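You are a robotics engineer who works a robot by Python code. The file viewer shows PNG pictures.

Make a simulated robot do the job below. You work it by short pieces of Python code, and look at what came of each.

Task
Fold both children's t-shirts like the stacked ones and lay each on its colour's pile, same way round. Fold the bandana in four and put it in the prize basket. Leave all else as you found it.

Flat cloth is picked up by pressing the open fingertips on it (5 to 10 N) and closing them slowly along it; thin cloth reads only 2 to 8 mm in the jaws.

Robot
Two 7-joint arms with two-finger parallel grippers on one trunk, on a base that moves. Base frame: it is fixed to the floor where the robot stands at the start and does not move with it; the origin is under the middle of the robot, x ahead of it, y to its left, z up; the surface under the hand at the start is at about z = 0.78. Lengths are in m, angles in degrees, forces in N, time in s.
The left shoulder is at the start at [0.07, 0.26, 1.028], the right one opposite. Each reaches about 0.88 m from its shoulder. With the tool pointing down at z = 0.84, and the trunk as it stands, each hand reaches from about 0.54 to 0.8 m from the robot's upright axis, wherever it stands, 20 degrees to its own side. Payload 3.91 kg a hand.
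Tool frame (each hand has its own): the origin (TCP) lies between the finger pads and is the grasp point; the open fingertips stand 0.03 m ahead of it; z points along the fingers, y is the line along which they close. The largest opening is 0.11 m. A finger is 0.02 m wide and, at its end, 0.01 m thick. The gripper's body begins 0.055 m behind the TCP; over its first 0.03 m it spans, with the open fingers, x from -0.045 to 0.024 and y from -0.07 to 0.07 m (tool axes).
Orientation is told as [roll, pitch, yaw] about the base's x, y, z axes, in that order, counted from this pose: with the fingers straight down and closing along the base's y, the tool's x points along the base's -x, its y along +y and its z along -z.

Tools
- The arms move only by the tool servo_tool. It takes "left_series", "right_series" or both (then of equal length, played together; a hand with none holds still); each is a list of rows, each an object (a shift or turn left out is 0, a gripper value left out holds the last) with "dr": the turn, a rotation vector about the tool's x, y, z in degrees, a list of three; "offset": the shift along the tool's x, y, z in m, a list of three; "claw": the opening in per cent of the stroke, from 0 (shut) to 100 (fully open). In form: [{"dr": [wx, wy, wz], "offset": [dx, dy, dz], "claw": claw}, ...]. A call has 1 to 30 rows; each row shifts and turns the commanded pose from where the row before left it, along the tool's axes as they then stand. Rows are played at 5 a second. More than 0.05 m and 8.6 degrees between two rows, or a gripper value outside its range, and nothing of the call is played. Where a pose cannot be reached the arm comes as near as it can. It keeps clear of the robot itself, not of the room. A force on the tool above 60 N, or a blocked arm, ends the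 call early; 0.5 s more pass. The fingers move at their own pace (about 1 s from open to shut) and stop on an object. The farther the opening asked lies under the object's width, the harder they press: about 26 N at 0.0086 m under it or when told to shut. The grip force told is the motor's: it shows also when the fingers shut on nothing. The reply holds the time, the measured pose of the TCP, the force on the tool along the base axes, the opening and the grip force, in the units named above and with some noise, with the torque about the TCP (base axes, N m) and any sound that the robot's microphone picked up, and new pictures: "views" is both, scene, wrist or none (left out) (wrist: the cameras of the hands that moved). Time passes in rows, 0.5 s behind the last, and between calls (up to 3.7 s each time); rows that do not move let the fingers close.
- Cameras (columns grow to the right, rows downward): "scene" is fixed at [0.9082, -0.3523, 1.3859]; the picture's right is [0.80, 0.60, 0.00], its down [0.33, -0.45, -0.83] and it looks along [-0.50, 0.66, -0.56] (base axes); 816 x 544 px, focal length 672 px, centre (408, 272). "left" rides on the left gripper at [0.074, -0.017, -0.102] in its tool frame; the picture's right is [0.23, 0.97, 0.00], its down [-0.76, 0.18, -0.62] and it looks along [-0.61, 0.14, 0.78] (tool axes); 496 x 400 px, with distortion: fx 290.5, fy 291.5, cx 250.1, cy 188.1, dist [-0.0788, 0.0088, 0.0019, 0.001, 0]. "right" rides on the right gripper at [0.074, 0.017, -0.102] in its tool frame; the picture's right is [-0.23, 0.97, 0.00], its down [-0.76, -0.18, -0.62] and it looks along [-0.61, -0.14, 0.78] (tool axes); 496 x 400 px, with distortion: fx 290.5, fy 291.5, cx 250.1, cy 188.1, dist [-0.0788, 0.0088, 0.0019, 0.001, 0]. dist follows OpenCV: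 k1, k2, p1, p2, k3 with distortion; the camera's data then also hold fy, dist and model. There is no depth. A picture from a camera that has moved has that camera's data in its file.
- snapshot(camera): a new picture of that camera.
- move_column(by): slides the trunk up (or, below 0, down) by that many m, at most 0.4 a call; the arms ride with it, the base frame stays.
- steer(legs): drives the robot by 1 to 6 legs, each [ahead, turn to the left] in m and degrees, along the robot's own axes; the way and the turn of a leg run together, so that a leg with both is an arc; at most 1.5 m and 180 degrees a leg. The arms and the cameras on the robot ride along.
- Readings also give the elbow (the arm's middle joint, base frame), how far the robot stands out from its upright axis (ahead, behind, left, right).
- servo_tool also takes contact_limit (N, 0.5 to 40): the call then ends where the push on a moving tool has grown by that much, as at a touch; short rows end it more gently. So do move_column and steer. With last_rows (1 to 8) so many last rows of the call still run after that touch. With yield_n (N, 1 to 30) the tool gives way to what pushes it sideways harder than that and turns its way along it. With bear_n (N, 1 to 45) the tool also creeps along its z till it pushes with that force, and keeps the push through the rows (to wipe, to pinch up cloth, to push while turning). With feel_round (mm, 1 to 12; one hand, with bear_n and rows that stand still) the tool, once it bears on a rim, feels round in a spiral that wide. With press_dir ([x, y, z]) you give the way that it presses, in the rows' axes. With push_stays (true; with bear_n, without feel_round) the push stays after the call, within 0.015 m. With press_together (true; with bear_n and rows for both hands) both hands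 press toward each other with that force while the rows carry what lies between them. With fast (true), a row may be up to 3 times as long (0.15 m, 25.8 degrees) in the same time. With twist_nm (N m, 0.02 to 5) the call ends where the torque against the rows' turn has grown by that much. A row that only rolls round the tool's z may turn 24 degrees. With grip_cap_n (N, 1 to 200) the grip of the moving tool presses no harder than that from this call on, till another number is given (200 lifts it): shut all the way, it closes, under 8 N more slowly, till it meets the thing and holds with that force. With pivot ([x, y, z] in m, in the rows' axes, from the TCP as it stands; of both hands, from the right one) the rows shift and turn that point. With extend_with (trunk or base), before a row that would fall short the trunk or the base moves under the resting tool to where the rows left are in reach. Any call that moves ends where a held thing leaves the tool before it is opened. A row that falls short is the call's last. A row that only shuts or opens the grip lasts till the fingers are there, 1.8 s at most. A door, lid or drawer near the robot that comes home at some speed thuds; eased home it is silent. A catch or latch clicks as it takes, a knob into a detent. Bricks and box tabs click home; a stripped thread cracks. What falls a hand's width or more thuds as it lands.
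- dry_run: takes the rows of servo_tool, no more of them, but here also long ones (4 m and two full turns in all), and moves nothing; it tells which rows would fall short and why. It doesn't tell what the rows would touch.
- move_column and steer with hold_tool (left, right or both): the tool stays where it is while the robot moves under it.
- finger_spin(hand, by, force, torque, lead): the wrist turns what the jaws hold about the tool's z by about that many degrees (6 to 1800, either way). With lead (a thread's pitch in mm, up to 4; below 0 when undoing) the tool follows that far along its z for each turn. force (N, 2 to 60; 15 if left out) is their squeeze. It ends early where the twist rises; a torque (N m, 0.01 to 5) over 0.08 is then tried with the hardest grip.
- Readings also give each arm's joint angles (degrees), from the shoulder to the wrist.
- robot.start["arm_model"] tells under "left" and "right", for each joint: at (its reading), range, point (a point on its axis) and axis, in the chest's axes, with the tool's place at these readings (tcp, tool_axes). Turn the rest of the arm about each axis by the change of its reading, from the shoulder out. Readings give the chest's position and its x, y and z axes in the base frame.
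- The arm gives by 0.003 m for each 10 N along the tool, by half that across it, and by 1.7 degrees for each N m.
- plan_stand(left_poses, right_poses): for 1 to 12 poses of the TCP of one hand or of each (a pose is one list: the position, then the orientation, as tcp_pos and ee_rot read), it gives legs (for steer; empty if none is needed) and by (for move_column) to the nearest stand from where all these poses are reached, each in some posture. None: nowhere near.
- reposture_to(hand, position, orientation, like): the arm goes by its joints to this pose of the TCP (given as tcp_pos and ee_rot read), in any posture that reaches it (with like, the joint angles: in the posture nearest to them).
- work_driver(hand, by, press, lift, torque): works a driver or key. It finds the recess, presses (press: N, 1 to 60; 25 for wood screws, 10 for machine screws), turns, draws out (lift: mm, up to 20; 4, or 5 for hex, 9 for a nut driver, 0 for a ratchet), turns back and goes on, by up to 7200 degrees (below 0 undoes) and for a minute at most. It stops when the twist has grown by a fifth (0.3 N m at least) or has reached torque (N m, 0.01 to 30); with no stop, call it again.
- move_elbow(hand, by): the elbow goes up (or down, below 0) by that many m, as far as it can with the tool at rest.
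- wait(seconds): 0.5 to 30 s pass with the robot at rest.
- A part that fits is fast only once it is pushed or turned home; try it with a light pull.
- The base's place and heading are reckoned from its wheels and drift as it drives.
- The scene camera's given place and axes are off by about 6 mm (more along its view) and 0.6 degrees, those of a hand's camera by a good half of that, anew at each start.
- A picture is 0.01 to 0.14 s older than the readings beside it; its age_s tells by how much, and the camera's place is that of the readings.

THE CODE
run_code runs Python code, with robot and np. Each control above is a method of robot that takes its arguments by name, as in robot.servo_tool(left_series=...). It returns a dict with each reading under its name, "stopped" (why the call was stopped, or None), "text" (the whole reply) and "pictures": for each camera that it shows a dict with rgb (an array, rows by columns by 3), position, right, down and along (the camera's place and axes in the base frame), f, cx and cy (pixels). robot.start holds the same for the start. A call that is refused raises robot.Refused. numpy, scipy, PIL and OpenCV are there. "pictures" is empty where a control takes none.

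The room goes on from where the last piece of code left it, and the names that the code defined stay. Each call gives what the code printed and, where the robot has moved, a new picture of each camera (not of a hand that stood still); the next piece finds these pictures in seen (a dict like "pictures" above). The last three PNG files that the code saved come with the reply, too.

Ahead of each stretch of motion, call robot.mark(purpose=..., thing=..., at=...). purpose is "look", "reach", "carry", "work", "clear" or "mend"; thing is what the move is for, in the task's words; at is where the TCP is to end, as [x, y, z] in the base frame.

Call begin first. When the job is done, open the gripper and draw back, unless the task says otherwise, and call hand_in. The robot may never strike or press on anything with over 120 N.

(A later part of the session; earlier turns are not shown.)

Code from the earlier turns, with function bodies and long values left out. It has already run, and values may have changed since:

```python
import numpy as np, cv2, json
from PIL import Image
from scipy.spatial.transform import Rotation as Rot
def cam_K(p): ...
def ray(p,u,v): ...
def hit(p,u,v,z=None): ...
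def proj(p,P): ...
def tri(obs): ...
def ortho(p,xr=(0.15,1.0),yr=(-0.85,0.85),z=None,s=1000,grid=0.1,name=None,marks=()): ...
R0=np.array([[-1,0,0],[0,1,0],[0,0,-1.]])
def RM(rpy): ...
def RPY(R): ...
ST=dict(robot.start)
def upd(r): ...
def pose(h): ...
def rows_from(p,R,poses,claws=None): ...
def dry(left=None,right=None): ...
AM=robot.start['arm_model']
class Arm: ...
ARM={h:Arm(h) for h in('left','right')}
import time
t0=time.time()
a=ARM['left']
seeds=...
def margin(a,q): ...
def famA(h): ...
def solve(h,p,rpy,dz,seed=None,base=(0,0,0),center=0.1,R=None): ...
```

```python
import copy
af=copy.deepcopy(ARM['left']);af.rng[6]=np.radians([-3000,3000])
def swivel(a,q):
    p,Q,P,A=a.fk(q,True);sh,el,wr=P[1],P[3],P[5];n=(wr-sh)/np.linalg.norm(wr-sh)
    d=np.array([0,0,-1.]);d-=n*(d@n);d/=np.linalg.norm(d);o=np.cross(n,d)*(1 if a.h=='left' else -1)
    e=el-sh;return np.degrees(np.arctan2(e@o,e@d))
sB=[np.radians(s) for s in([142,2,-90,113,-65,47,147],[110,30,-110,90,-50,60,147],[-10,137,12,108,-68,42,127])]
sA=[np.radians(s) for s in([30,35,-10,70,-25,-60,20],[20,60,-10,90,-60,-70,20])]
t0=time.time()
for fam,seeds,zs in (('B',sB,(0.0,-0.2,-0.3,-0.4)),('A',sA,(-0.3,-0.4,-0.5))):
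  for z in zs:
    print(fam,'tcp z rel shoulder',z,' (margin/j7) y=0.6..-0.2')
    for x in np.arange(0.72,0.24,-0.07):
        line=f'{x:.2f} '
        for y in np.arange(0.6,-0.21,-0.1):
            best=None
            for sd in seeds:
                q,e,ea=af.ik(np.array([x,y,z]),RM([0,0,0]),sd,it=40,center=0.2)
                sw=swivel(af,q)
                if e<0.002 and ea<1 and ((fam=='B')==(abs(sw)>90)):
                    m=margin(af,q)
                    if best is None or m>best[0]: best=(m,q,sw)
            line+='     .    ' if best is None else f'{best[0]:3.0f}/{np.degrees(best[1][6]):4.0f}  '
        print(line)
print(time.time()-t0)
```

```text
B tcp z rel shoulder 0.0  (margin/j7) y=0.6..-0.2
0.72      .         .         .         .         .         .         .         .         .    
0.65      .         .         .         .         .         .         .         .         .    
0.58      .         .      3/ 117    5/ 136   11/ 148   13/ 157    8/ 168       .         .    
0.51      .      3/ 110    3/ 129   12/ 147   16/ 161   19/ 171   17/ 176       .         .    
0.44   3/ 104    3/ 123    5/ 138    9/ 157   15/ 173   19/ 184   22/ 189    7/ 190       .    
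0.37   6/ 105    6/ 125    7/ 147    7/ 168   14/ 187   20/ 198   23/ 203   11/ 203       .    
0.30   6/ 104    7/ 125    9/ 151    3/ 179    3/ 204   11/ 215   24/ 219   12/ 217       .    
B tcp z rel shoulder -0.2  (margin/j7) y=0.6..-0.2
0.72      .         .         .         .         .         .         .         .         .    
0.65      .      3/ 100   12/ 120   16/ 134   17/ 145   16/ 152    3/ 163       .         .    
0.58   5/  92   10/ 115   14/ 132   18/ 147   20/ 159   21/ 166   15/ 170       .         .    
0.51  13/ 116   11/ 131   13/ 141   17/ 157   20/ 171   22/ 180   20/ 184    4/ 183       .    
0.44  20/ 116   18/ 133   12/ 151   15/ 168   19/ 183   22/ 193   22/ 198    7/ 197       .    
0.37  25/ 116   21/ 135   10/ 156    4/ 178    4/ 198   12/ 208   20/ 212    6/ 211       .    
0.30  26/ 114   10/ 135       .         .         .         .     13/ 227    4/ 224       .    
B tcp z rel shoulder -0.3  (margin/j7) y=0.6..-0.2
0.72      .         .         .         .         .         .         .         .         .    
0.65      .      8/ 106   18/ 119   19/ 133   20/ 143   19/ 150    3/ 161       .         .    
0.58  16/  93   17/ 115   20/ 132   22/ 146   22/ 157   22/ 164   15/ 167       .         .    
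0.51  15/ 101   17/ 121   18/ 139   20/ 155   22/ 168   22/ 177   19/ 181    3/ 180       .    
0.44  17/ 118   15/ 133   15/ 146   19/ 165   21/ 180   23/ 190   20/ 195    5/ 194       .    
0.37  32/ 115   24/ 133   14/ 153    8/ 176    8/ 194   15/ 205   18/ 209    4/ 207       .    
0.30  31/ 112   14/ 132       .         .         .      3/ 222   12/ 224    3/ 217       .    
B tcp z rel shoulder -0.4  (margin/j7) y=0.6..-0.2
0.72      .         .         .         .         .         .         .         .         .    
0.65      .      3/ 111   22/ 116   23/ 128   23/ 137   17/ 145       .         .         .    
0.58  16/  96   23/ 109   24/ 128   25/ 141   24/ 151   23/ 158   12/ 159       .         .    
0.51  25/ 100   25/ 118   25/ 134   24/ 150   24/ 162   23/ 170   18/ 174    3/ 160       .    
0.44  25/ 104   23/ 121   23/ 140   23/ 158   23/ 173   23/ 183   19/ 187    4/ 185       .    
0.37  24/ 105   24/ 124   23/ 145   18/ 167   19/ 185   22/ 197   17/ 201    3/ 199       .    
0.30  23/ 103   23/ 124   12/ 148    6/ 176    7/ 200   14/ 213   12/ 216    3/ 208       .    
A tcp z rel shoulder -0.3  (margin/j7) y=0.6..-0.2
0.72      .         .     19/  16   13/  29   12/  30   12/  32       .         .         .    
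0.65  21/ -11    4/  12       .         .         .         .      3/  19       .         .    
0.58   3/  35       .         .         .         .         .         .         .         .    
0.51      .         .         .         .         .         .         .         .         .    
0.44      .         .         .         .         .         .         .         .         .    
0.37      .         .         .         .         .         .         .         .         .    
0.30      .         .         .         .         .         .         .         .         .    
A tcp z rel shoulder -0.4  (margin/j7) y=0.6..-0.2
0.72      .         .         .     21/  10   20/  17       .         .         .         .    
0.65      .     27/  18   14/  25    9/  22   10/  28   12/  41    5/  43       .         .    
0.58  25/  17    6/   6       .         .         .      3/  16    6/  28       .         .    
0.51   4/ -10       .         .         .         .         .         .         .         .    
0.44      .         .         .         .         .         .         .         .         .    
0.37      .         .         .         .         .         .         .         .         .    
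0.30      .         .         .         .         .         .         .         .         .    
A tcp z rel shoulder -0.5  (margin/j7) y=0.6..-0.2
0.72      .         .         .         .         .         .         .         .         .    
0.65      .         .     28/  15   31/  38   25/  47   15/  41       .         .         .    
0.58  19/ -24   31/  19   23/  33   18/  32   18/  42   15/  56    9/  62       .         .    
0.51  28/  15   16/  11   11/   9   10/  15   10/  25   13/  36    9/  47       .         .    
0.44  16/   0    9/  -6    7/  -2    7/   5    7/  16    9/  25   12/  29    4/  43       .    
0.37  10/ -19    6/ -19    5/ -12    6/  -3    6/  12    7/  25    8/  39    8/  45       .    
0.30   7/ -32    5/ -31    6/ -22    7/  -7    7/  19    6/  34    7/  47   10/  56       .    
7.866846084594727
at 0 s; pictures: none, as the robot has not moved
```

```python
from scipy.interpolate import PchipInterpolator, CubicSpline
def R6(v):
    # v=(x,y,z,yaw,leanx,leany): fingers lean toward +x / +y by these degrees
    return Rot.from_rotvec([v[5],-v[4],0],degrees=True).as_matrix()@Rot.from_euler('z',v[3],degrees=True).as_matrix()@R0
YAW={'left':0.,'right':0.}
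def cur(h):
    p,R=pose(h);z=R[:,2];ang=np.degrees(np.arccos(np.clip(-z[2],-1,1)));n=np.hypot(z[0],z[1])
    lx,ly=(ang*z[0]/n,ang*z[1]/n) if n>1e-9 else (0,0)
    M=Rot.from_rotvec([ly,-lx,0],degrees=True).as_matrix().T@R@R0.T
    yaw=np.degrees(np.arctan2(M[1,0],M[0,0]));yaw+=360*np.round((YAW[h]-yaw)/360)
    return np.r_[p,yaw,lx,ly]
def plan(wps,v=0.2,w=40,ease=True,nmin=1,vmax=0.049,wmax=8.4):
    # wps: {hand:[6-vectors]}, same count for each hand
    W={h:np.array([cur(h)]+[np.array(a,float) for a in l]) for h,l in wps.items()}
    seg=np.max([np.maximum(np.linalg.norm(np.diff(A[:,:3],axis=0),axis=1)/v,np.linalg.norm(np.diff(A[:,3:],axis=0),axis=1)/w) for A in W.values()],axis=0)+1e-4
    T=np.r_[0,np.cumsum(seg)];F={h:PchipInterpolator(T,A) for h,A in W.items()}
    n=max(nmin,int(np.ceil(T[-1]*5))+(1 if ease else 0))
    while True:
        wt=np.ones(n)
        if ease and n>=4: wt[0]=wt[-1]=0.5
        tt=np.cumsum(wt)/wt.sum()*T[-1];out={h:F[h](tt) for h in W};ok=True
        for h in W:
            A=np.vstack([W[h][0],out[h]])
            if np.linalg.norm(np.diff(A[:,:3],axis=0),axis=1).max()>vmax: ok=False
            Rs=[R6(a) for a in A]
            if max(np.degrees(np.linalg.norm(cv2.Rodrigues(a.T@b)[0])) for a,b in zip(Rs[:-1],Rs[1:]))>wmax: ok=False
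        if ok: return out
        n+=1
def series(tr,claw=None,i0=0,i1=None):
    kw={}
    for h,A in tr.items():
        n=len(A);c=None
        if claw and h in claw:
            c=claw[h]
            if np.isscalar(c):
                c=[c]+[None]*(n-1)
        sl=slice(i0,i1)
        kw[h+'_series']=rows_from(*pose(h),[(a[:3],R6(a)) for a in A[sl]],None if c is None else list(c)[sl])
    return kw
def rep(r=None):
    for h in('left','right'):
        print(h,cur(h).round(3),'F',ST[h+'_wrist_force'],'op',ST[h+'_opening'],'g',ST[h+'_grip_force'],'q',ST[h+'_joint angles'])
    print('t',ST['time'],'base',ST['robot x, y, heading'],'chest',ST['chest position'],'stopped',ST.get('stopped'))
    if r is not None:
        known=('time','left_','right_','trunk travel','robot x','stands out','chest')
        for l in r['text'].split('\n'):
            if not l.startswith(known): print('  >',l)
def check(tr):
    n=len(next(iter(tr.values())));idx=np.unique(np.round(np.linspace(0,n-1,min(n,30))).astype(int))
    return robot.dry_run(**series({h:A[idx] for h,A in tr.items()}))['text']
def play(tr,claw=None,chk=True,**kw):
    n=len(next(iter(tr.values())))
    if chk:
        t=check(tr)
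        if 'fall short' in t and 'no row' not in t.lower():
            print('NOT MOVED:',t);raise RuntimeError('dry run')
    k=int(np.ceil(n/30));b=np.round(np.linspace(0,n,k+1)).astype(int)
    for i0,i1 in zip(b[:-1],b[1:]):
        r=upd(robot.servo_tool(**series(tr,claw,i0,i1),**kw))
        for h in tr: YAW[h]=tr[h][i1-1][3]
        if r['stopped']: print('STOPPED',r['stopped']);break
    return r
def go(v=0.2,w=40,claw=None,chk=True,nmin=1,opts={},**wps):
    return play(plan(wps,v,w,nmin=nmin),claw,chk,**opts)
def mark(purpose,thing,at): robot.mark(purpose=purpose,thing=thing,at=[float(x) for x in at[:3]])
def snap(c): return robot.snapshot(camera=c)['pictures'][c]
def save(p,name,k=2,box=None):
    im=Image.fromarray(p['rgb'])
    if box: im=im.crop(box)
    im.resize((int(im.width*k),int(im.height*k)),Image.LANCZOS).save(name)
mark('look','the piles of stacked t-shirts',[0.56,-0.42,1.2])
r=upd(robot.move_column(by=0.15));rep(r)
tr=plan({'right':[[0.56,-0.42,1.2,-90,10,0]]})
print(len(tr['right']),check(tr))
```

```text
left [ 0.404  0.487  1.161  0.    -0.1   -0.1  ] F [0.0, 0.4, -0.4] op 0.11 g 0.0 q [-10.6, 137.6, 11.9, 108.7, -68.3, 42.5, 127.0]
right [ 0.316  0.019  1.189  0.1   -0.1   -0.1  ] F [0.3, -0.1, -0.1] op 0.11 g 0.0 q [141.8, 1.6, -89.7, 113.4, -65.0, 47.0, -147.1]
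t 2.5 base [0.0003, 0.0004, 0.0] chest [0.0005, 0.0006, 1.1784] stopped None
14 every row is in reach
at 2 s; pictures: scene, right, left
```

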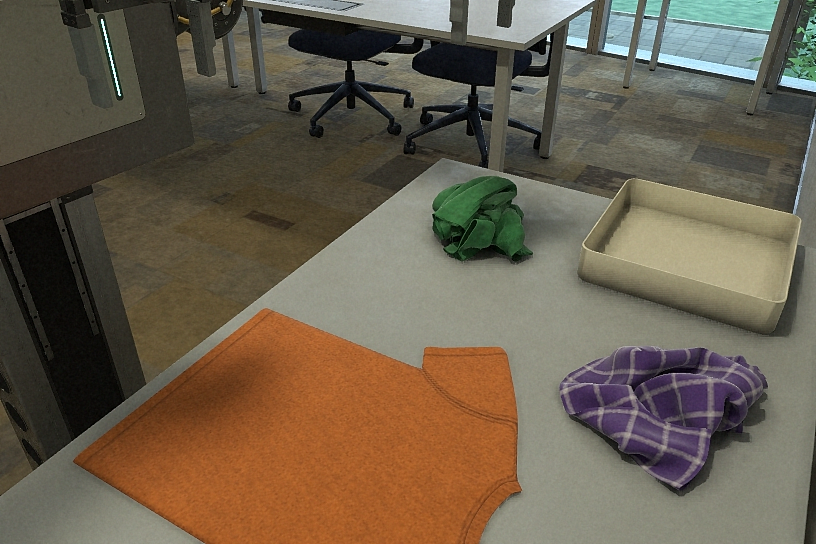

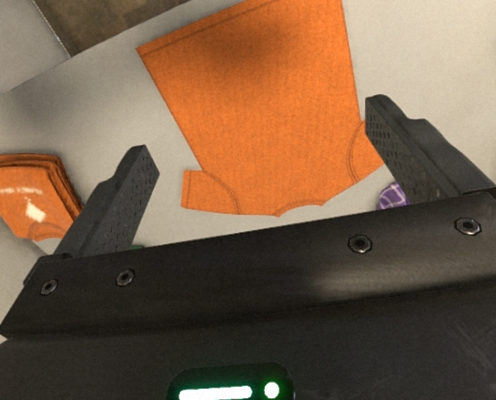

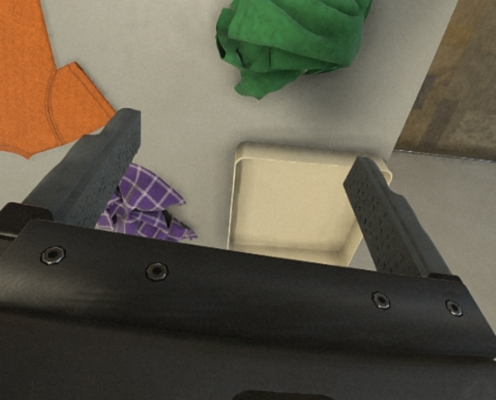

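```python
P1={k:seen[k] for k in seen}
ortho(P1['right'],name='o_right.png',z=0.785)
mark('look','the piles of stacked t-shirts',[0.56,-0.33,1.17])
r=go(v=0.22,right=[[0.56,-0.33,1.17,-90,10,0]]);rep(r)
p=snap('right');P2=p;save(p,'right.png',3);ortho(p,xr=(0.2,1.1),yr=(-1.0,0.1),z=0.81,name='o2.png')
```

```text
left [ 0.404  0.487  1.162  0.    -0.1    0.   ] F [0.0, 0.1, 0.0] op 0.11 g 0.1 q [-10.6, 137.7, 11.9, 108.6, -68.4, 42.5, 127.0]
right [  0.56   -0.331   1.17  -90.235  10.101   0.361] F [0.3, 0.0, -0.1] op 0.11 g 0.1 q [139.8, 33.7, -127.6, 92.4, -75.4, 31.7, -127.7]
t 5.7 base [0.0003, 0.0004, 0.0] chest [0.0001, 0.0, 1.1783] stopped None
  > right joints allow a turn about the tool's z of: [300.0, -50.0]
at 6 s; pictures: scene, right, o_right.png, right.png, o2.png
```

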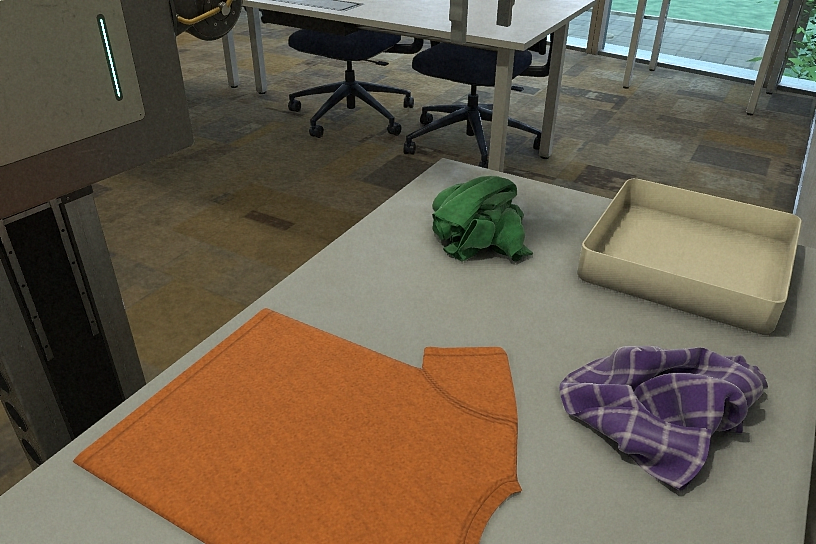

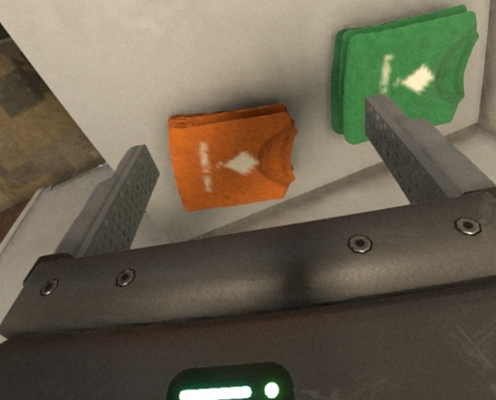

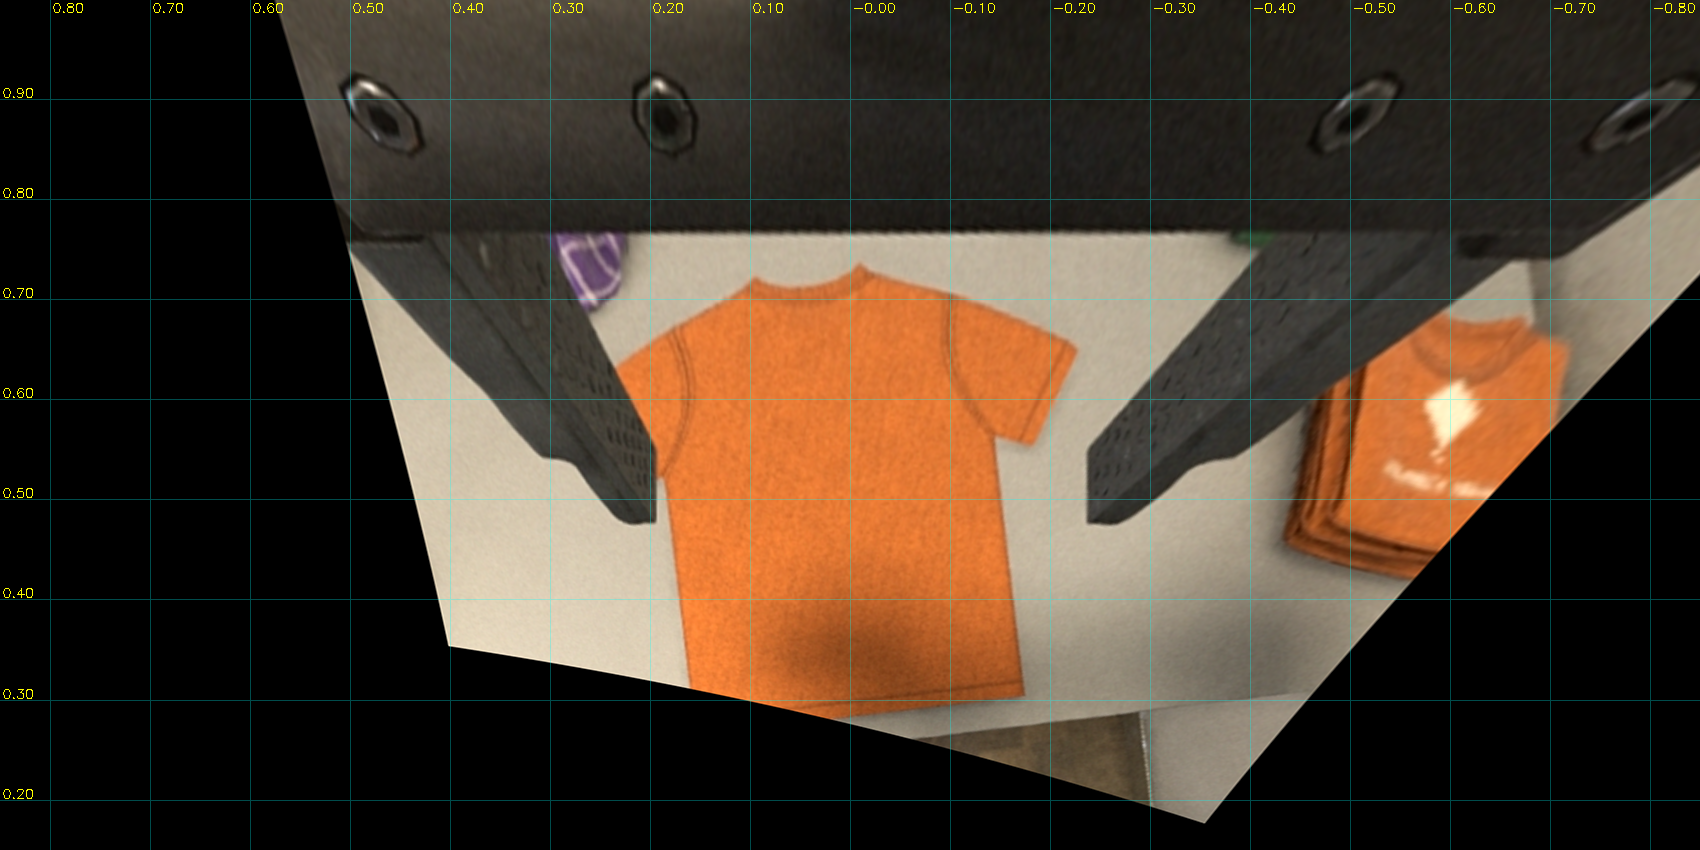

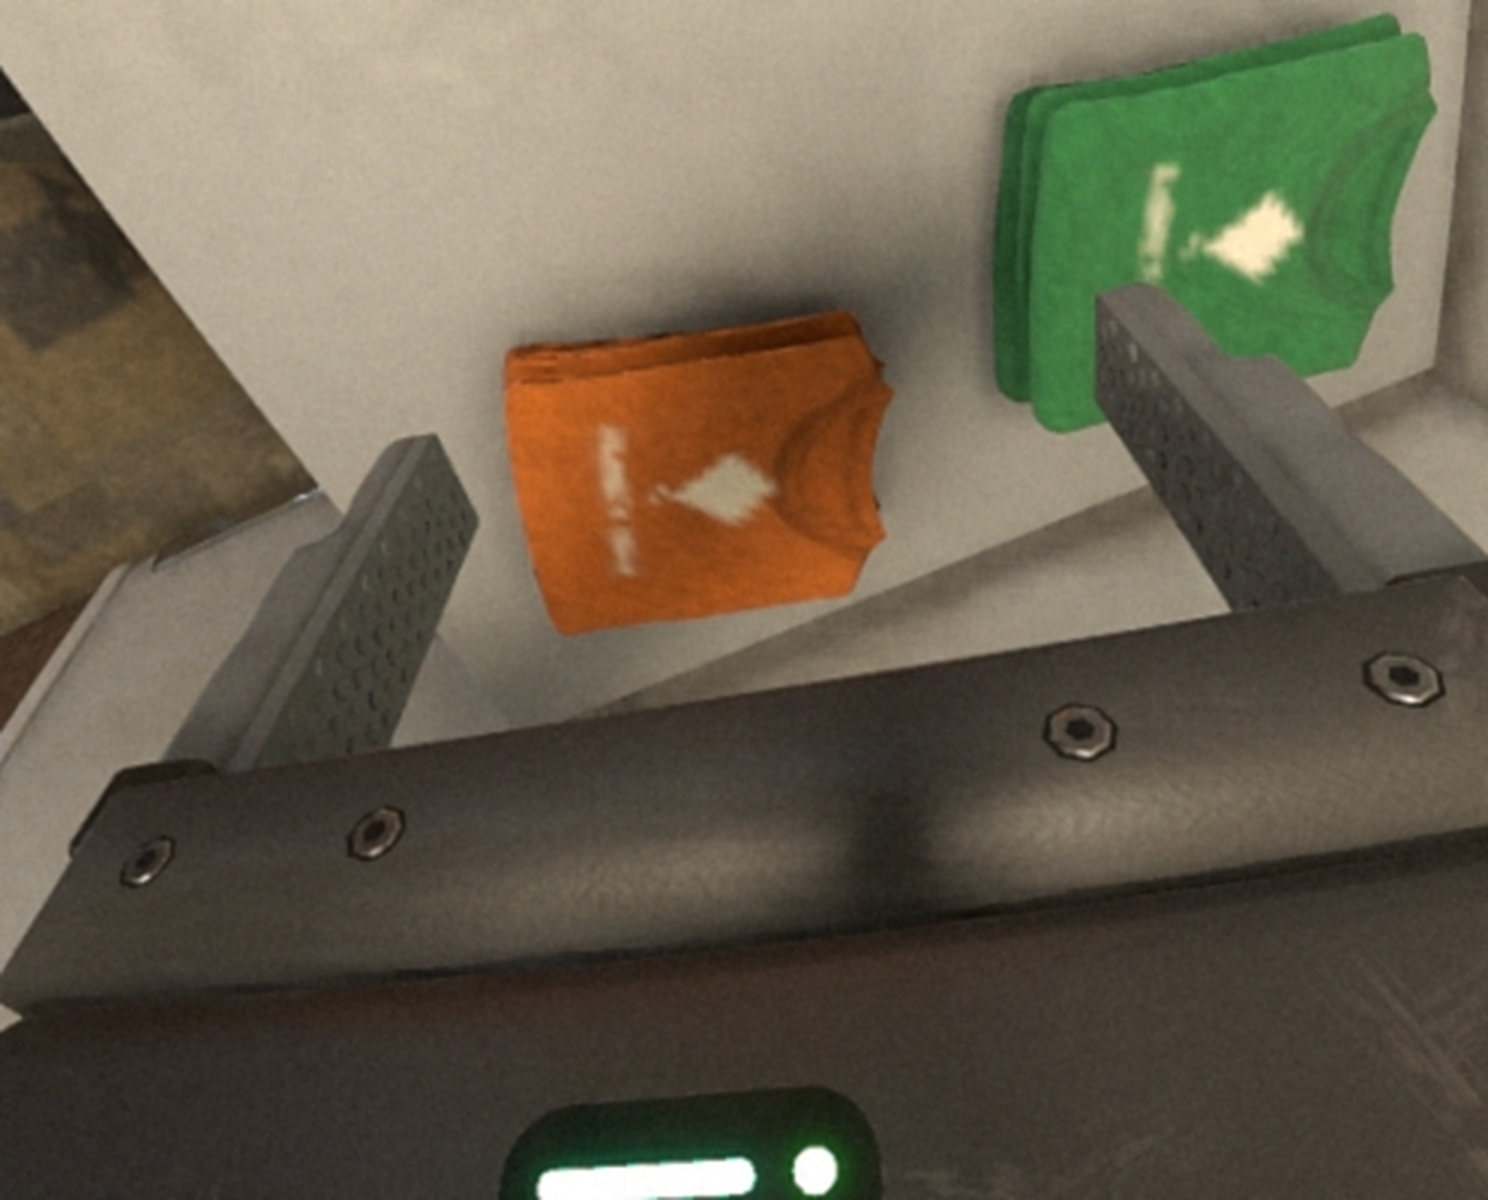

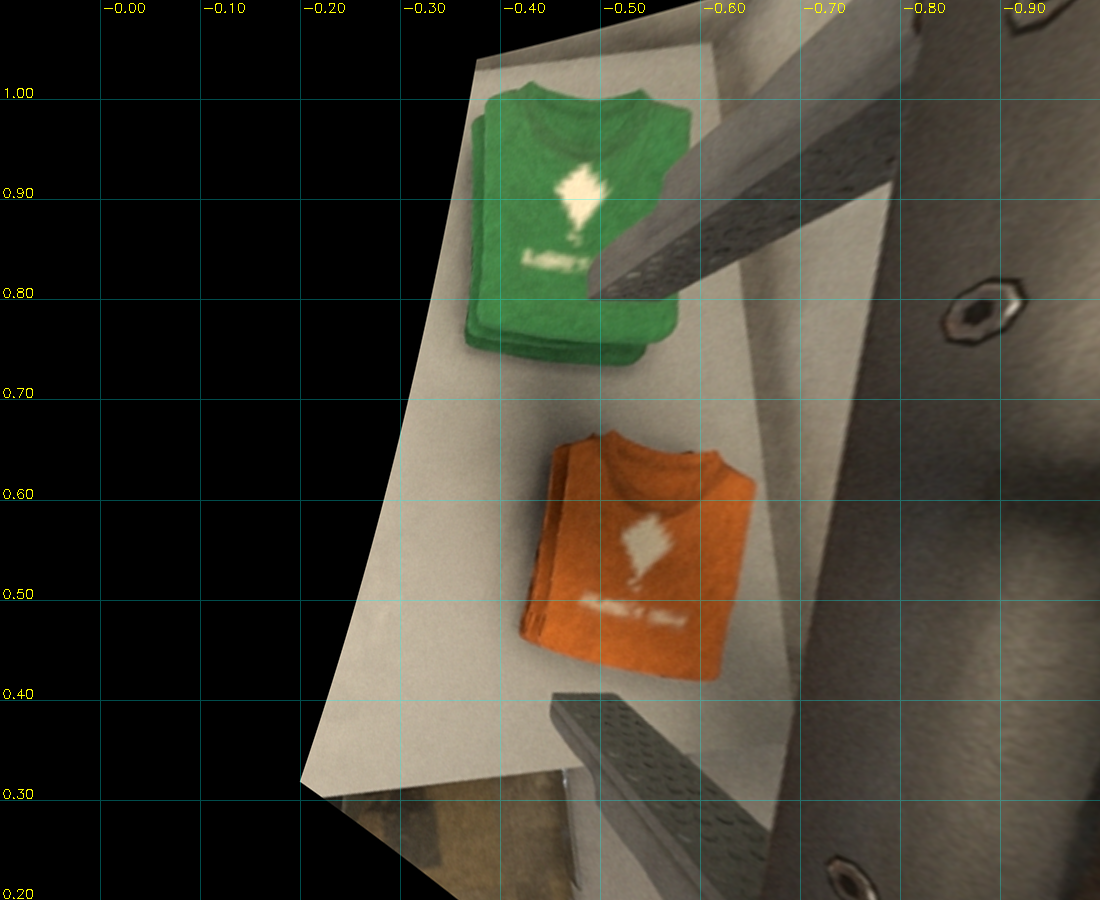

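```python
save(P1['right'],'a.png',8,(0,140,110,270))
save(P2,'b.png',7,(155,90,310,225))
save(P2,'c.png',7,(320,0,490,155))
```

```text
at 6 s; pictures: a.png, b.png, c.png
```

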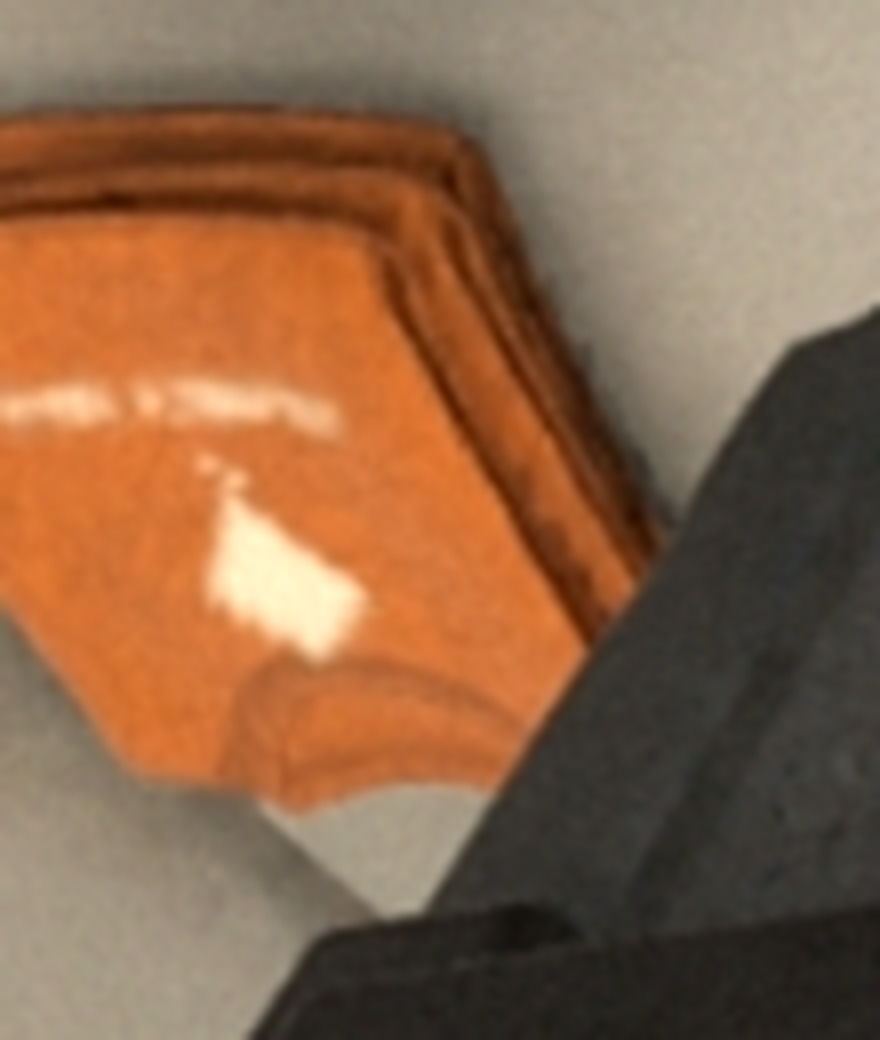

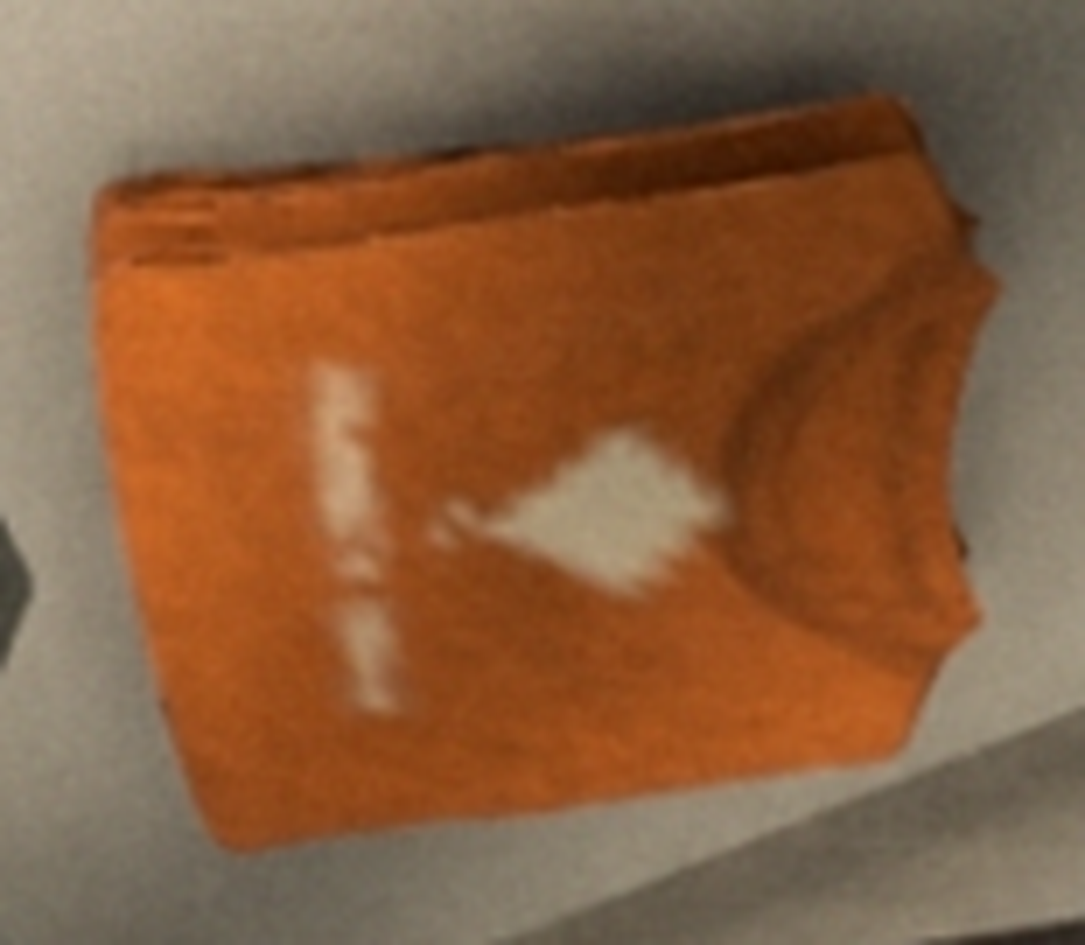

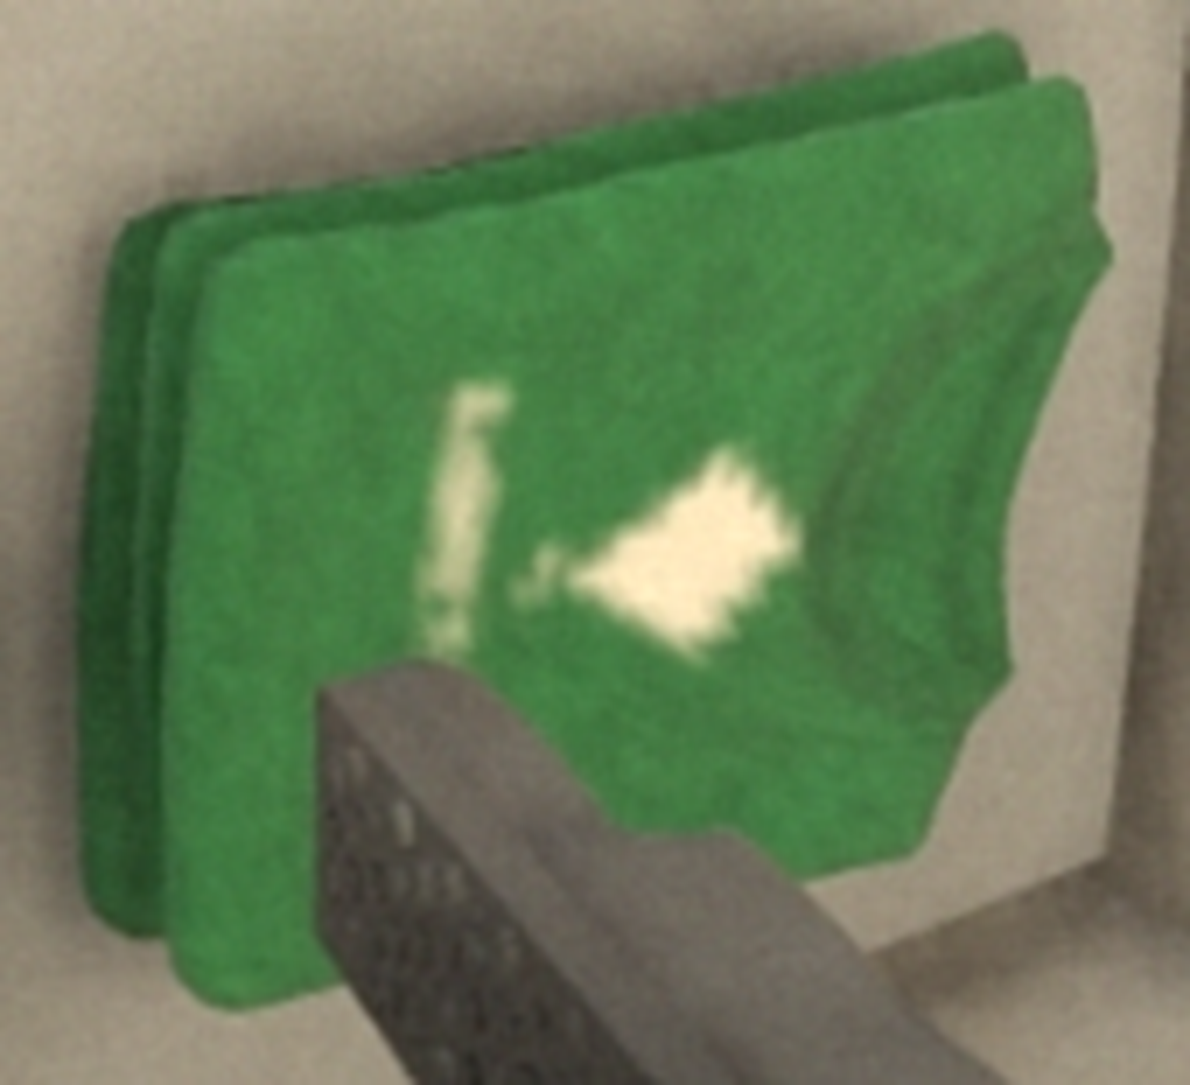

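```python
A=lambda u,v:(P1['right'],u/8-.5,140+v/8-.5)
B=lambda u,v:(P2,155+u/7-.5,90+v/7-.5)
C=lambda u,v:(P2,320+u/7-.5,v/7-.5)
for n,a,b in (('kite top',(318,660),(730,510)),('kite tail',(228,495),(475,525)),('neckR',(300,815),(982,620)),('shR',(135,778),(905,755)),('cornerNL',(372,235),(100,272)),('text',(338,420),(345,365))):
    print(n,tri([A(*a),B(*b)]))
for z in (0.82,0.83):
    c=np.array([hit(*B(*a),z=z) for a in((100,272),(918,150),(905,755),(222,855),(1002,287),(982,620))]);print(z,c.round(3),np.linalg.norm(c[0]-c[3]),np.linalg.norm(c[1]-c[2]),np.linalg.norm((c[0]+c[3])/2-(c[4]+c[5])/2),np.linalg.norm(c[4]-c[5]))
    c=np.array([hit(*C(*a),z=z) for a in((218,243),(1080,72),(918,855),(170,1025),(1113,255),(1014,672))]);print(z,c.round(3),np.linalg.norm(c[0]-c[3]),np.linalg.norm(c[1]-c[2]),np.linalg.norm((c[0]+c[3])/2-(c[4]+c[5])/2),np.linalg.norm(c[4]-c[5]))
print('table corner',hit(*C(1105,857)))
for uv in ((107,165),(50,185),(478,123),(495,143)):
    print(hit(P2,*uv,z=0.0).round(3),hit(P2,*uv,z=0.78).round(3))
```

```text
kite top (array([ 0.5832752 , -0.54245889,  0.83554653]), [0.003867948624319142, 0.0038679486243190404])
kite tail (array([ 0.52087681, -0.52308988,  0.83756397]), [0.0032293799878288843, 0.0032293799878287616])
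neckR (array([ 0.64366327, -0.6021358 ,  0.83165965]), [0.00307804250224668, 0.0030780425022466657])
shR (array([ 0.61396589, -0.63836602,  0.83580846]), [0.004009341345320177, 0.004009341345320059])
cornerNL (array([ 0.45927084, -0.43273009,  0.83106688]), [0.002094477449456131, 0.002094477449455961])
text (array([ 0.50440684, -0.47006714,  0.8400596 ]), [0.003712064394326783, 0.0037120643943269684])
0.82 [[ 0.458 -0.435  0.82 ]
 [ 0.653 -0.466  0.82 ]
 [ 0.618 -0.648  0.82 ]
 [ 0.422 -0.61   0.82 ]
 [ 0.668 -0.508  0.82 ]
 [ 0.648 -0.608  0.82 ]] 0.1785743494335298 0.18526080278598253 0.22027011565417812 0.10197875500720377
0.82 [[ 0.773 -0.373  0.82 ]
 [ 0.99  -0.382  0.82 ]
 [ 0.98  -0.585  0.82 ]
 [ 0.752 -0.568  0.82 ]
 [ 1.009 -0.427  0.82 ]
 [ 1.001 -0.535  0.82 ]] 0.19647951048096568 0.20246506551581303 0.24269879670005345 0.10758747290780778
0.83 [[ 0.461 -0.431  0.83 ]
 [ 0.651 -0.461  0.83 ]
 [ 0.617 -0.639  0.83 ]
 [ 0.425 -0.602  0.83 ]
 [ 0.665 -0.503  0.83 ]
 [ 0.646 -0.6    0.83 ]] 0.17464359113651187 0.18118286303722658 0.21542155488697184 0.09973401023486815
0.83 [[ 0.769 -0.37   0.83 ]
 [ 0.981 -0.38   0.83 ]
 [ 0.971 -0.577  0.83 ]
 [ 0.747 -0.561  0.83 ]
 [ 0.999 -0.424  0.83 ]
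 [ 0.992 -0.529  0.83 ]] 0.19215462581266354 0.1980084274899312 0.237356538353145 0.10521926967408977
table corner [ 1.08978952 -0.63497452  0.78      ]
[-0.073 -0.836  0.   ] [ 0.314 -0.482  0.78 ]
[-0.385 -0.843  0.   ] [ 0.193 -0.485  0.78 ]
[ 1.933 -1.239  0.   ] [ 1.092 -0.638  0.78 ]
[ 2.105 -1.428  0.   ] [ 1.159 -0.712  0.78 ]
at 6 s; pictures: none, as the robot has not moved
```

```python
PILE={'orange':dict(c=np.array([0.546,-0.535]),a=-10,w=0.178,l=0.217,z=0.832),'green':dict(c=np.array([0.875,-0.472]),a=-3.5,w=0.195,l=0.237,z=0.83)}
class Fr:
    def __init__(s,o,a): s.o=np.array(o,float);s.a=a;c,n=np.cos(np.radians(a)),np.sin(np.radians(a));s.u=np.array([c,n]);s.v=np.array([-n,c])
    def __call__(s,u,v): return s.o+u*s.u+v*s.v
    def inv(s,p): d=np.array(p[:2])-s.o;return np.array([d@s.u,d@s.v])
    def P(s,u,v,z,yaw=-180,lu=0,lv=0): 
        l=lu*s.u+lv*s.v;return np.r_[s(u,v),z,s.a+yaw,l]
O=Fr([0.2815,-0.005],6.5)
for n,p in dict(hemR=(0.304,-0.172),pitR=(0.564,-0.145),aR=(0.553,-0.182),bR=(0.648,-0.227),shR=(0.705,-0.10),nR=(0.736,-0.009),nL=(0.723,0.097),shL=(0.672,0.179),pitL=(0.521,0.19),aL=(0.503,0.226),bL=(0.589,0.293),hemL=(0.261,0.161)).items(): print(n,O.inv(p).round(3))
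def dr6(**k):
    return robot.dry_run(**series({h:np.array(v) for h,v in k.items()}))['text']
def lin(h,wps,n=4):
    A=[cur(h)]+list(wps);out=[]
    for i,(a,b) in enumerate(zip(A[:-1],A[1:])):
        m=n if i==0 else 1
        out+= [a+(b-a)*(k+1)/m for k in range(m)]
    return out
L=lin('left',[O.P(0.335,0.23,0.9),O.P(0.335,0.23,0.81),O.P(0.335,0.09,0.93),O.P(0.335,-0.04,0.83)])
R=lin('right',[O.P(0.02,0.135,0.9),O.P(0.02,0.135,0.81),O.P(0.02,0.09,0.85),O.P(0.02,0.05,0.83)])
print(dr6(left=L));print(dr6(right=R));print(dr6(left=L,right=R))
R=lin('right',[O.P(0.335,-0.23,0.9),O.P(0.335,-0.23,0.81),O.P(0.335,-0.09,0.93),O.P(0.335,0.04,0.83)])
L=lin('left',[O.P(0.02,-0.135,0.9),O.P(0.02,-0.135,0.81),O.P(0.02,-0.09,0.85),O.P(0.02,-0.05,0.83)])
print(dr6(left=L));print(dr6(right=R));print(dr6(left=L,right=R))
```

```text
hemR [ 0.003 -0.168]
pitR [ 0.265 -0.171]
aR [ 0.25  -0.207]
bR [ 0.339 -0.262]
shR [ 0.41  -0.142]
nR [ 0.451 -0.055]
nL [0.45  0.051]
shL [0.409 0.139]
pitL [0.26  0.167]
aL [0.246 0.204]
bL [0.339 0.261]
hemL [-0.002  0.167]
left hand would fall short: row 4, 5, 6, 7 (row 4: joint 1, 2 at its end (1 is at the shoulder); short by 0.071 m and 31.0 degrees; another posture of the arm reaches the last pose; with extend_with the robot looks for a place from which the rows are in reach)
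right hand would fall short: row 4, 5 (row 4: joint 2, 5 at its end (1 is at the shoulder); short by 0.011 m and 1.0 degrees; another posture of the arm reaches the last pose; with extend_with the robot looks for a place from which the rows are in reach)
left hand would fall short: row 4, 5, 6, 7 (row 4: joint 1, 2 at its end (1 is at the shoulder); short by 0.071 m and 31.0 degrees; another posture of the arm reaches the last pose; with extend_with the robot looks for a place from which the rows are in reach)
right hand would fall short: row 4, 5 (row 4: joint 2, 5 at its end (1 is at the shoulder); short by 0.01 m and 1.0 degrees; another posture of the arm reaches the last pose; with extend_with the robot looks for a place from which the rows are in reach)
left hand would fall short: row 2, 3, 4, 5, 6, 7 (row 2: joint 1, 2, 5 at its end (1 is at the shoulder); short by 0.028 m and 7.0 degrees; another posture of the arm reaches the last pose; with extend_with the robot looks for a place from which the rows are in reach)
right hand would fall short: row 7 (row 7: joint 2 at its end (1 is at the shoulder); short by 0.026 m and 0.0 degrees; another posture of the arm reaches the last pose; with extend_with the robot looks for a place from which the rows are in reach)
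left hand would fall short: row 2, 3, 4, 5, 6, 7 (row 2: joint 1, 2, 5 at its end (1 is at the shoulder); short by 0.028 m and 7.0 degrees; another posture of the arm reaches the last pose; with extend_with the robot looks for a place from which the rows are in reach)
right hand would fall short: row 7 (row 7: joint 2 at its end (1 is at the shoulder); short by 0.026 m and 0.0 degrees; another posture of the arm reaches the last pose; with extend_with the robot looks for a place from which the rows are in reach)
at 6 s; pictures: scene
```

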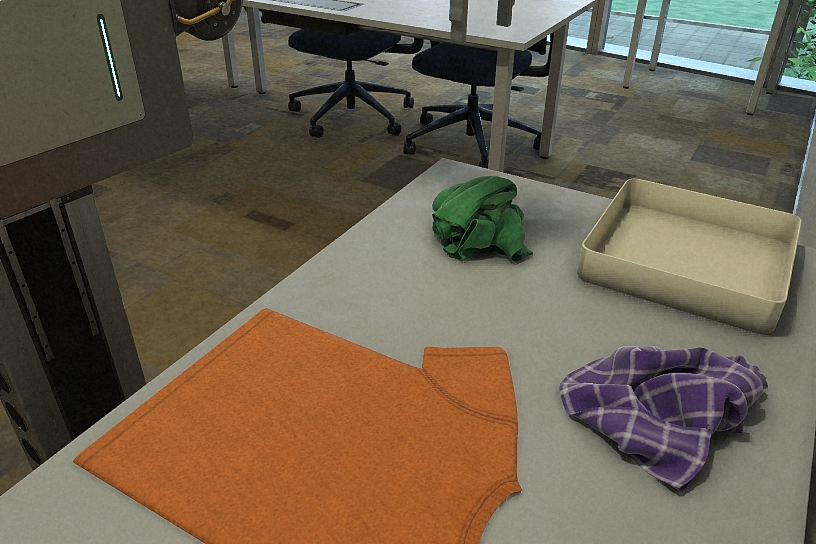

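```python
AF={}
for h in ARM:
    AF[h]=copy.deepcopy(ARM[h]);AF[h].rng[6]=np.radians([-3000,3000])
def tobase(v,base,dz):
    c,s_=np.cos(np.radians(base[2])),np.sin(np.radians(base[2]));B=np.array([[c,-s_,0],[s_,c,0],[0,0,1]])
    return B.T@(np.array(v[:3])-np.array([base[0],base[1],1.028+dz])),B.T@R6(v)
def best(h,v,base=(0,0,0),dz=0.15,full=False):
    p,Q=tobase(v,base,dz);a=AF[h];out=(-99,None)
    for sd in ([130,15,-110,95,-60,50,0],[100,20,-120,60,-50,60,0]):
        q,e,ea=a.ik(p,Q,np.radians(sd),it=50,center=0.25,margin=1)
        m=margin(a,q) if (e<0.002 and ea<1) else -e*1000
        if m>out[0]: out=(m,q)
        if m>8:break
    return out if full else int(round(out[0]))
for dz in(0.05,0.15,0.22):
  for bx in (0,-0.06,-0.1):
    for hd in (0,8,16):
        b=(bx,0,hd)
        l=[best('right',O.P(0.02,0.135,z),b,dz) for z in(0.81,0.9)]+[best('left',O.P(0.335,0.23,0.81),b,dz),best('left',O.P(0.335,-0.04,0.83,lu=10,lv=-10),b,dz)]
        b=(bx,0,-hd)
        r_=[best('left',O.P(0.02,-0.135,z),b,dz) for z in(0.81,0.9)]+[best('right',O.P(0.335,-0.23,0.81,lu=10),b,dz),best('right',O.P(0.335,0.04,0.83,lu=10,lv=15),b,dz)]
        print(dz,bx,hd,l,r_)
```

```text
0.05 0 0 [-11, -3, 20, 22] [-6, 1, 23, 17]
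0.05 0 8 [2, 6, 21, 9] [4, 7, 23, 4]
0.05 0 16 [8, 12, 19, -42] [11, 14, 14, -61]
0.05 -0.06 0 [1, 2, 19, 15] [1, 2, 23, 9]
0.05 -0.06 8 [7, 9, 12, -14] [8, 10, 12, -25]
0.05 -0.06 16 [14, 17, -9, -53] [16, 18, -12, -99]
0.05 -0.1 0 [1, 2, 10, 4] [1, 2, 10, 1]
0.05 -0.1 8 [9, 11, -14, -25] [9, 10, -25, -40]
0.05 -0.1 16 [17, 19, -39, -69] [18, 19, -37, -93]
0.15 0 0 [-9, -11, 23, 22] [-6, -6, 25, 16]
0.15 0 8 [1, 2, 23, 8] [3, 4, 25, 1]
0.15 0 16 [7, 8, 20, -18] [9, 10, 11, -79]
0.15 -0.06 0 [1, 1, 22, 13] [1, 1, 26, 5]
0.15 -0.06 8 [5, 6, 11, -14] [7, 7, 2, -32]
0.15 -0.06 16 [13, 14, -22, -59] [14, 15, -28, -81]
0.15 -0.1 0 [1, 1, 9, -5] [1, 1, 1, -12]
0.15 -0.1 8 [8, 8, -19, -33] [8, 9, -30, -49]
0.15 -0.1 16 [16, 17, -48, -76] [17, 18, -68, -99]
0.22 0 0 [-5, -10, 25, 20] [-2, -6, 28, 14]
0.22 0 8 [2, 1, 24, 5] [4, 3, 24, -9]
0.22 0 16 [8, 7, 15, -66] [10, 9, 4, -41]
0.22 -0.06 0 [1, 1, 24, 8] [1, 1, 24, 1]
0.22 -0.06 8 [6, 5, 1, -23] [7, 7, -13, -41]
0.22 -0.06 16 [13, 13, -34, -67] [15, 15, -44, -92]
0.22 -0.1 0 [1, 1, 1, -24] [1, 1, -14, -35]
0.22 -0.1 8 [8, 8, -34, -45] [8, 8, -46, -61]
0.22 -0.1 16 [16, 16, -62, -89] [17, 17, -77, -99]
at 6 s; pictures: none, as the robot has not moved
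```

```python
vL=np.array([0.36,-0.09,0.98,6.5-180,0,0])
m,q=best('left',vL,(0,0,-9),0.15,True);print(m,np.degrees(q).round(0))
mark('reach','orange t-shirt, right hem corner',vL)
r=upd(robot.steer(legs=[[0,-9]]));rep(r)
like=np.degrees(q);like[6]=(like[6]+180)%360-180
try:
    r=upd(robot.reposture_to(hand='left',position=list(map(float,vL[:3])),orientation=list(map(float,RPY(R6(vL)))),like=list(map(float,like))));YAW['left']=vL[3];rep(r)
except robot.Refused as e: print('refused',e)
```

```text
15.768494829913124 [ 119.   -7. -108.  115.  -59.   17.   48.]
left [ 0.478  0.414  1.163 -9.3   -0.099  0.016] F [-0.1, 0.3, -0.3] op 0.11 g 0.1 q [-10.7, 137.7, 11.9, 108.5, -68.3, 42.6, 126.9]
right [  0.498  -0.419   1.17  -99.518   9.994  -1.472] F [0.1, 0.2, 0.2] op 0.11 g 0.0 q [139.8, 33.5, -127.6, 92.4, -75.4, 31.6, -127.8]
t 7.2 base [-0.0012, -0.0009, -9.4] chest [0.0001, -0.0013, 1.1783] stopped None
left [ 3.600e-01 -9.000e-02  9.800e-01 -1.735e+02 -1.990e-01 -2.300e-02] F [-0.2, 0.1, 0.0] op 0.11 g 0.1 q [118.7, -6.8, -107.6, 114.8, -59.0, 17.5, 47.8]
right [  0.499  -0.418   1.17  -99.518   9.994  -1.472] F [0.4, -0.1, -0.1] op 0.11 g 0.1 q [139.7, 33.6, -127.5, 92.4, -75.4, 31.6, -127.8]
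t 12.5 base [-0.0012, -0.0009, -9.4] chest [0.0003, -0.0002, 1.1785] stopped None
at 13 s; pictures: scene, right, left
```

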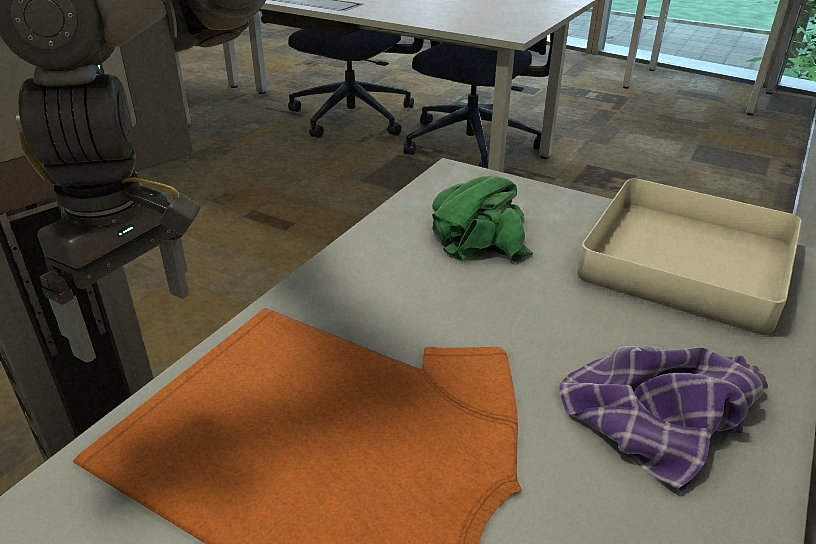

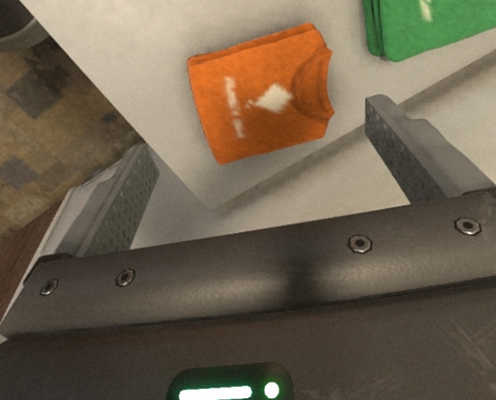

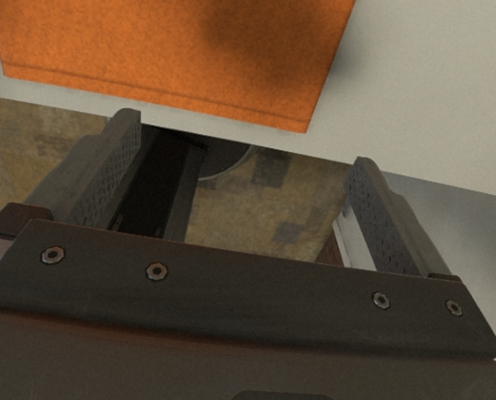

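```python
np.set_printoptions(suppress=True,linewidth=200)
PL=seen['left'];P3=seen['right']
print(hit(PL,305.5,132,0.785),hit(PL,3,75,0.785))
vL=O.P(0.022,-0.135,0.875);vR=O.P(0.33,-0.228,0.875,lu=8)
mark('reach','orange t-shirt, right sleeve and hem corner',vR)
r=go(v=0.2,claw={'left':38,'right':38},left=[vL],right=[vR]);rep(r)
pl=snap('left');pr=snap('right')
ortho(pl,xr=(0.2,0.45),yr=(-0.3,0.05),z=0.785,s=3000,grid=0.02,name='a.png')
ortho(pr,xr=(0.45,0.72),yr=(-0.35,0.0),z=0.785,s=3000,grid=0.02,name='b.png')
```

```text
[ 0.30641049 -0.17647358  0.785     ] [0.26450556 0.15422572 0.785     ]
left [   0.319   -0.136    0.875 -173.5     -0.21     0.077] F [0.0, 0.2, 0.0] op 0.0418 g 0.1 q [106.4, -19.6, -114.6, 107.4, -56.8, 6.4, 51.2]
right [   0.635   -0.194    0.875 -173.614    8.072    0.703] F [-0.1, 0.3, 0.1] op 0.0418 g 0.1 q [95.4, 2.4, -115.4, 59.1, -64.7, 11.6, -45.8]
t 15.2 base [-0.0012, -0.0009, -9.4] chest [0.0002, 0.0, 1.1786] stopped None
  > left joints allow a turn about the tool's z of: [70.0, -120.0]
  > right joints allow a turn about the tool's z of: [230.0, -140.0]
at 15 s; pictures: scene, right, left, a.png, b.png
```

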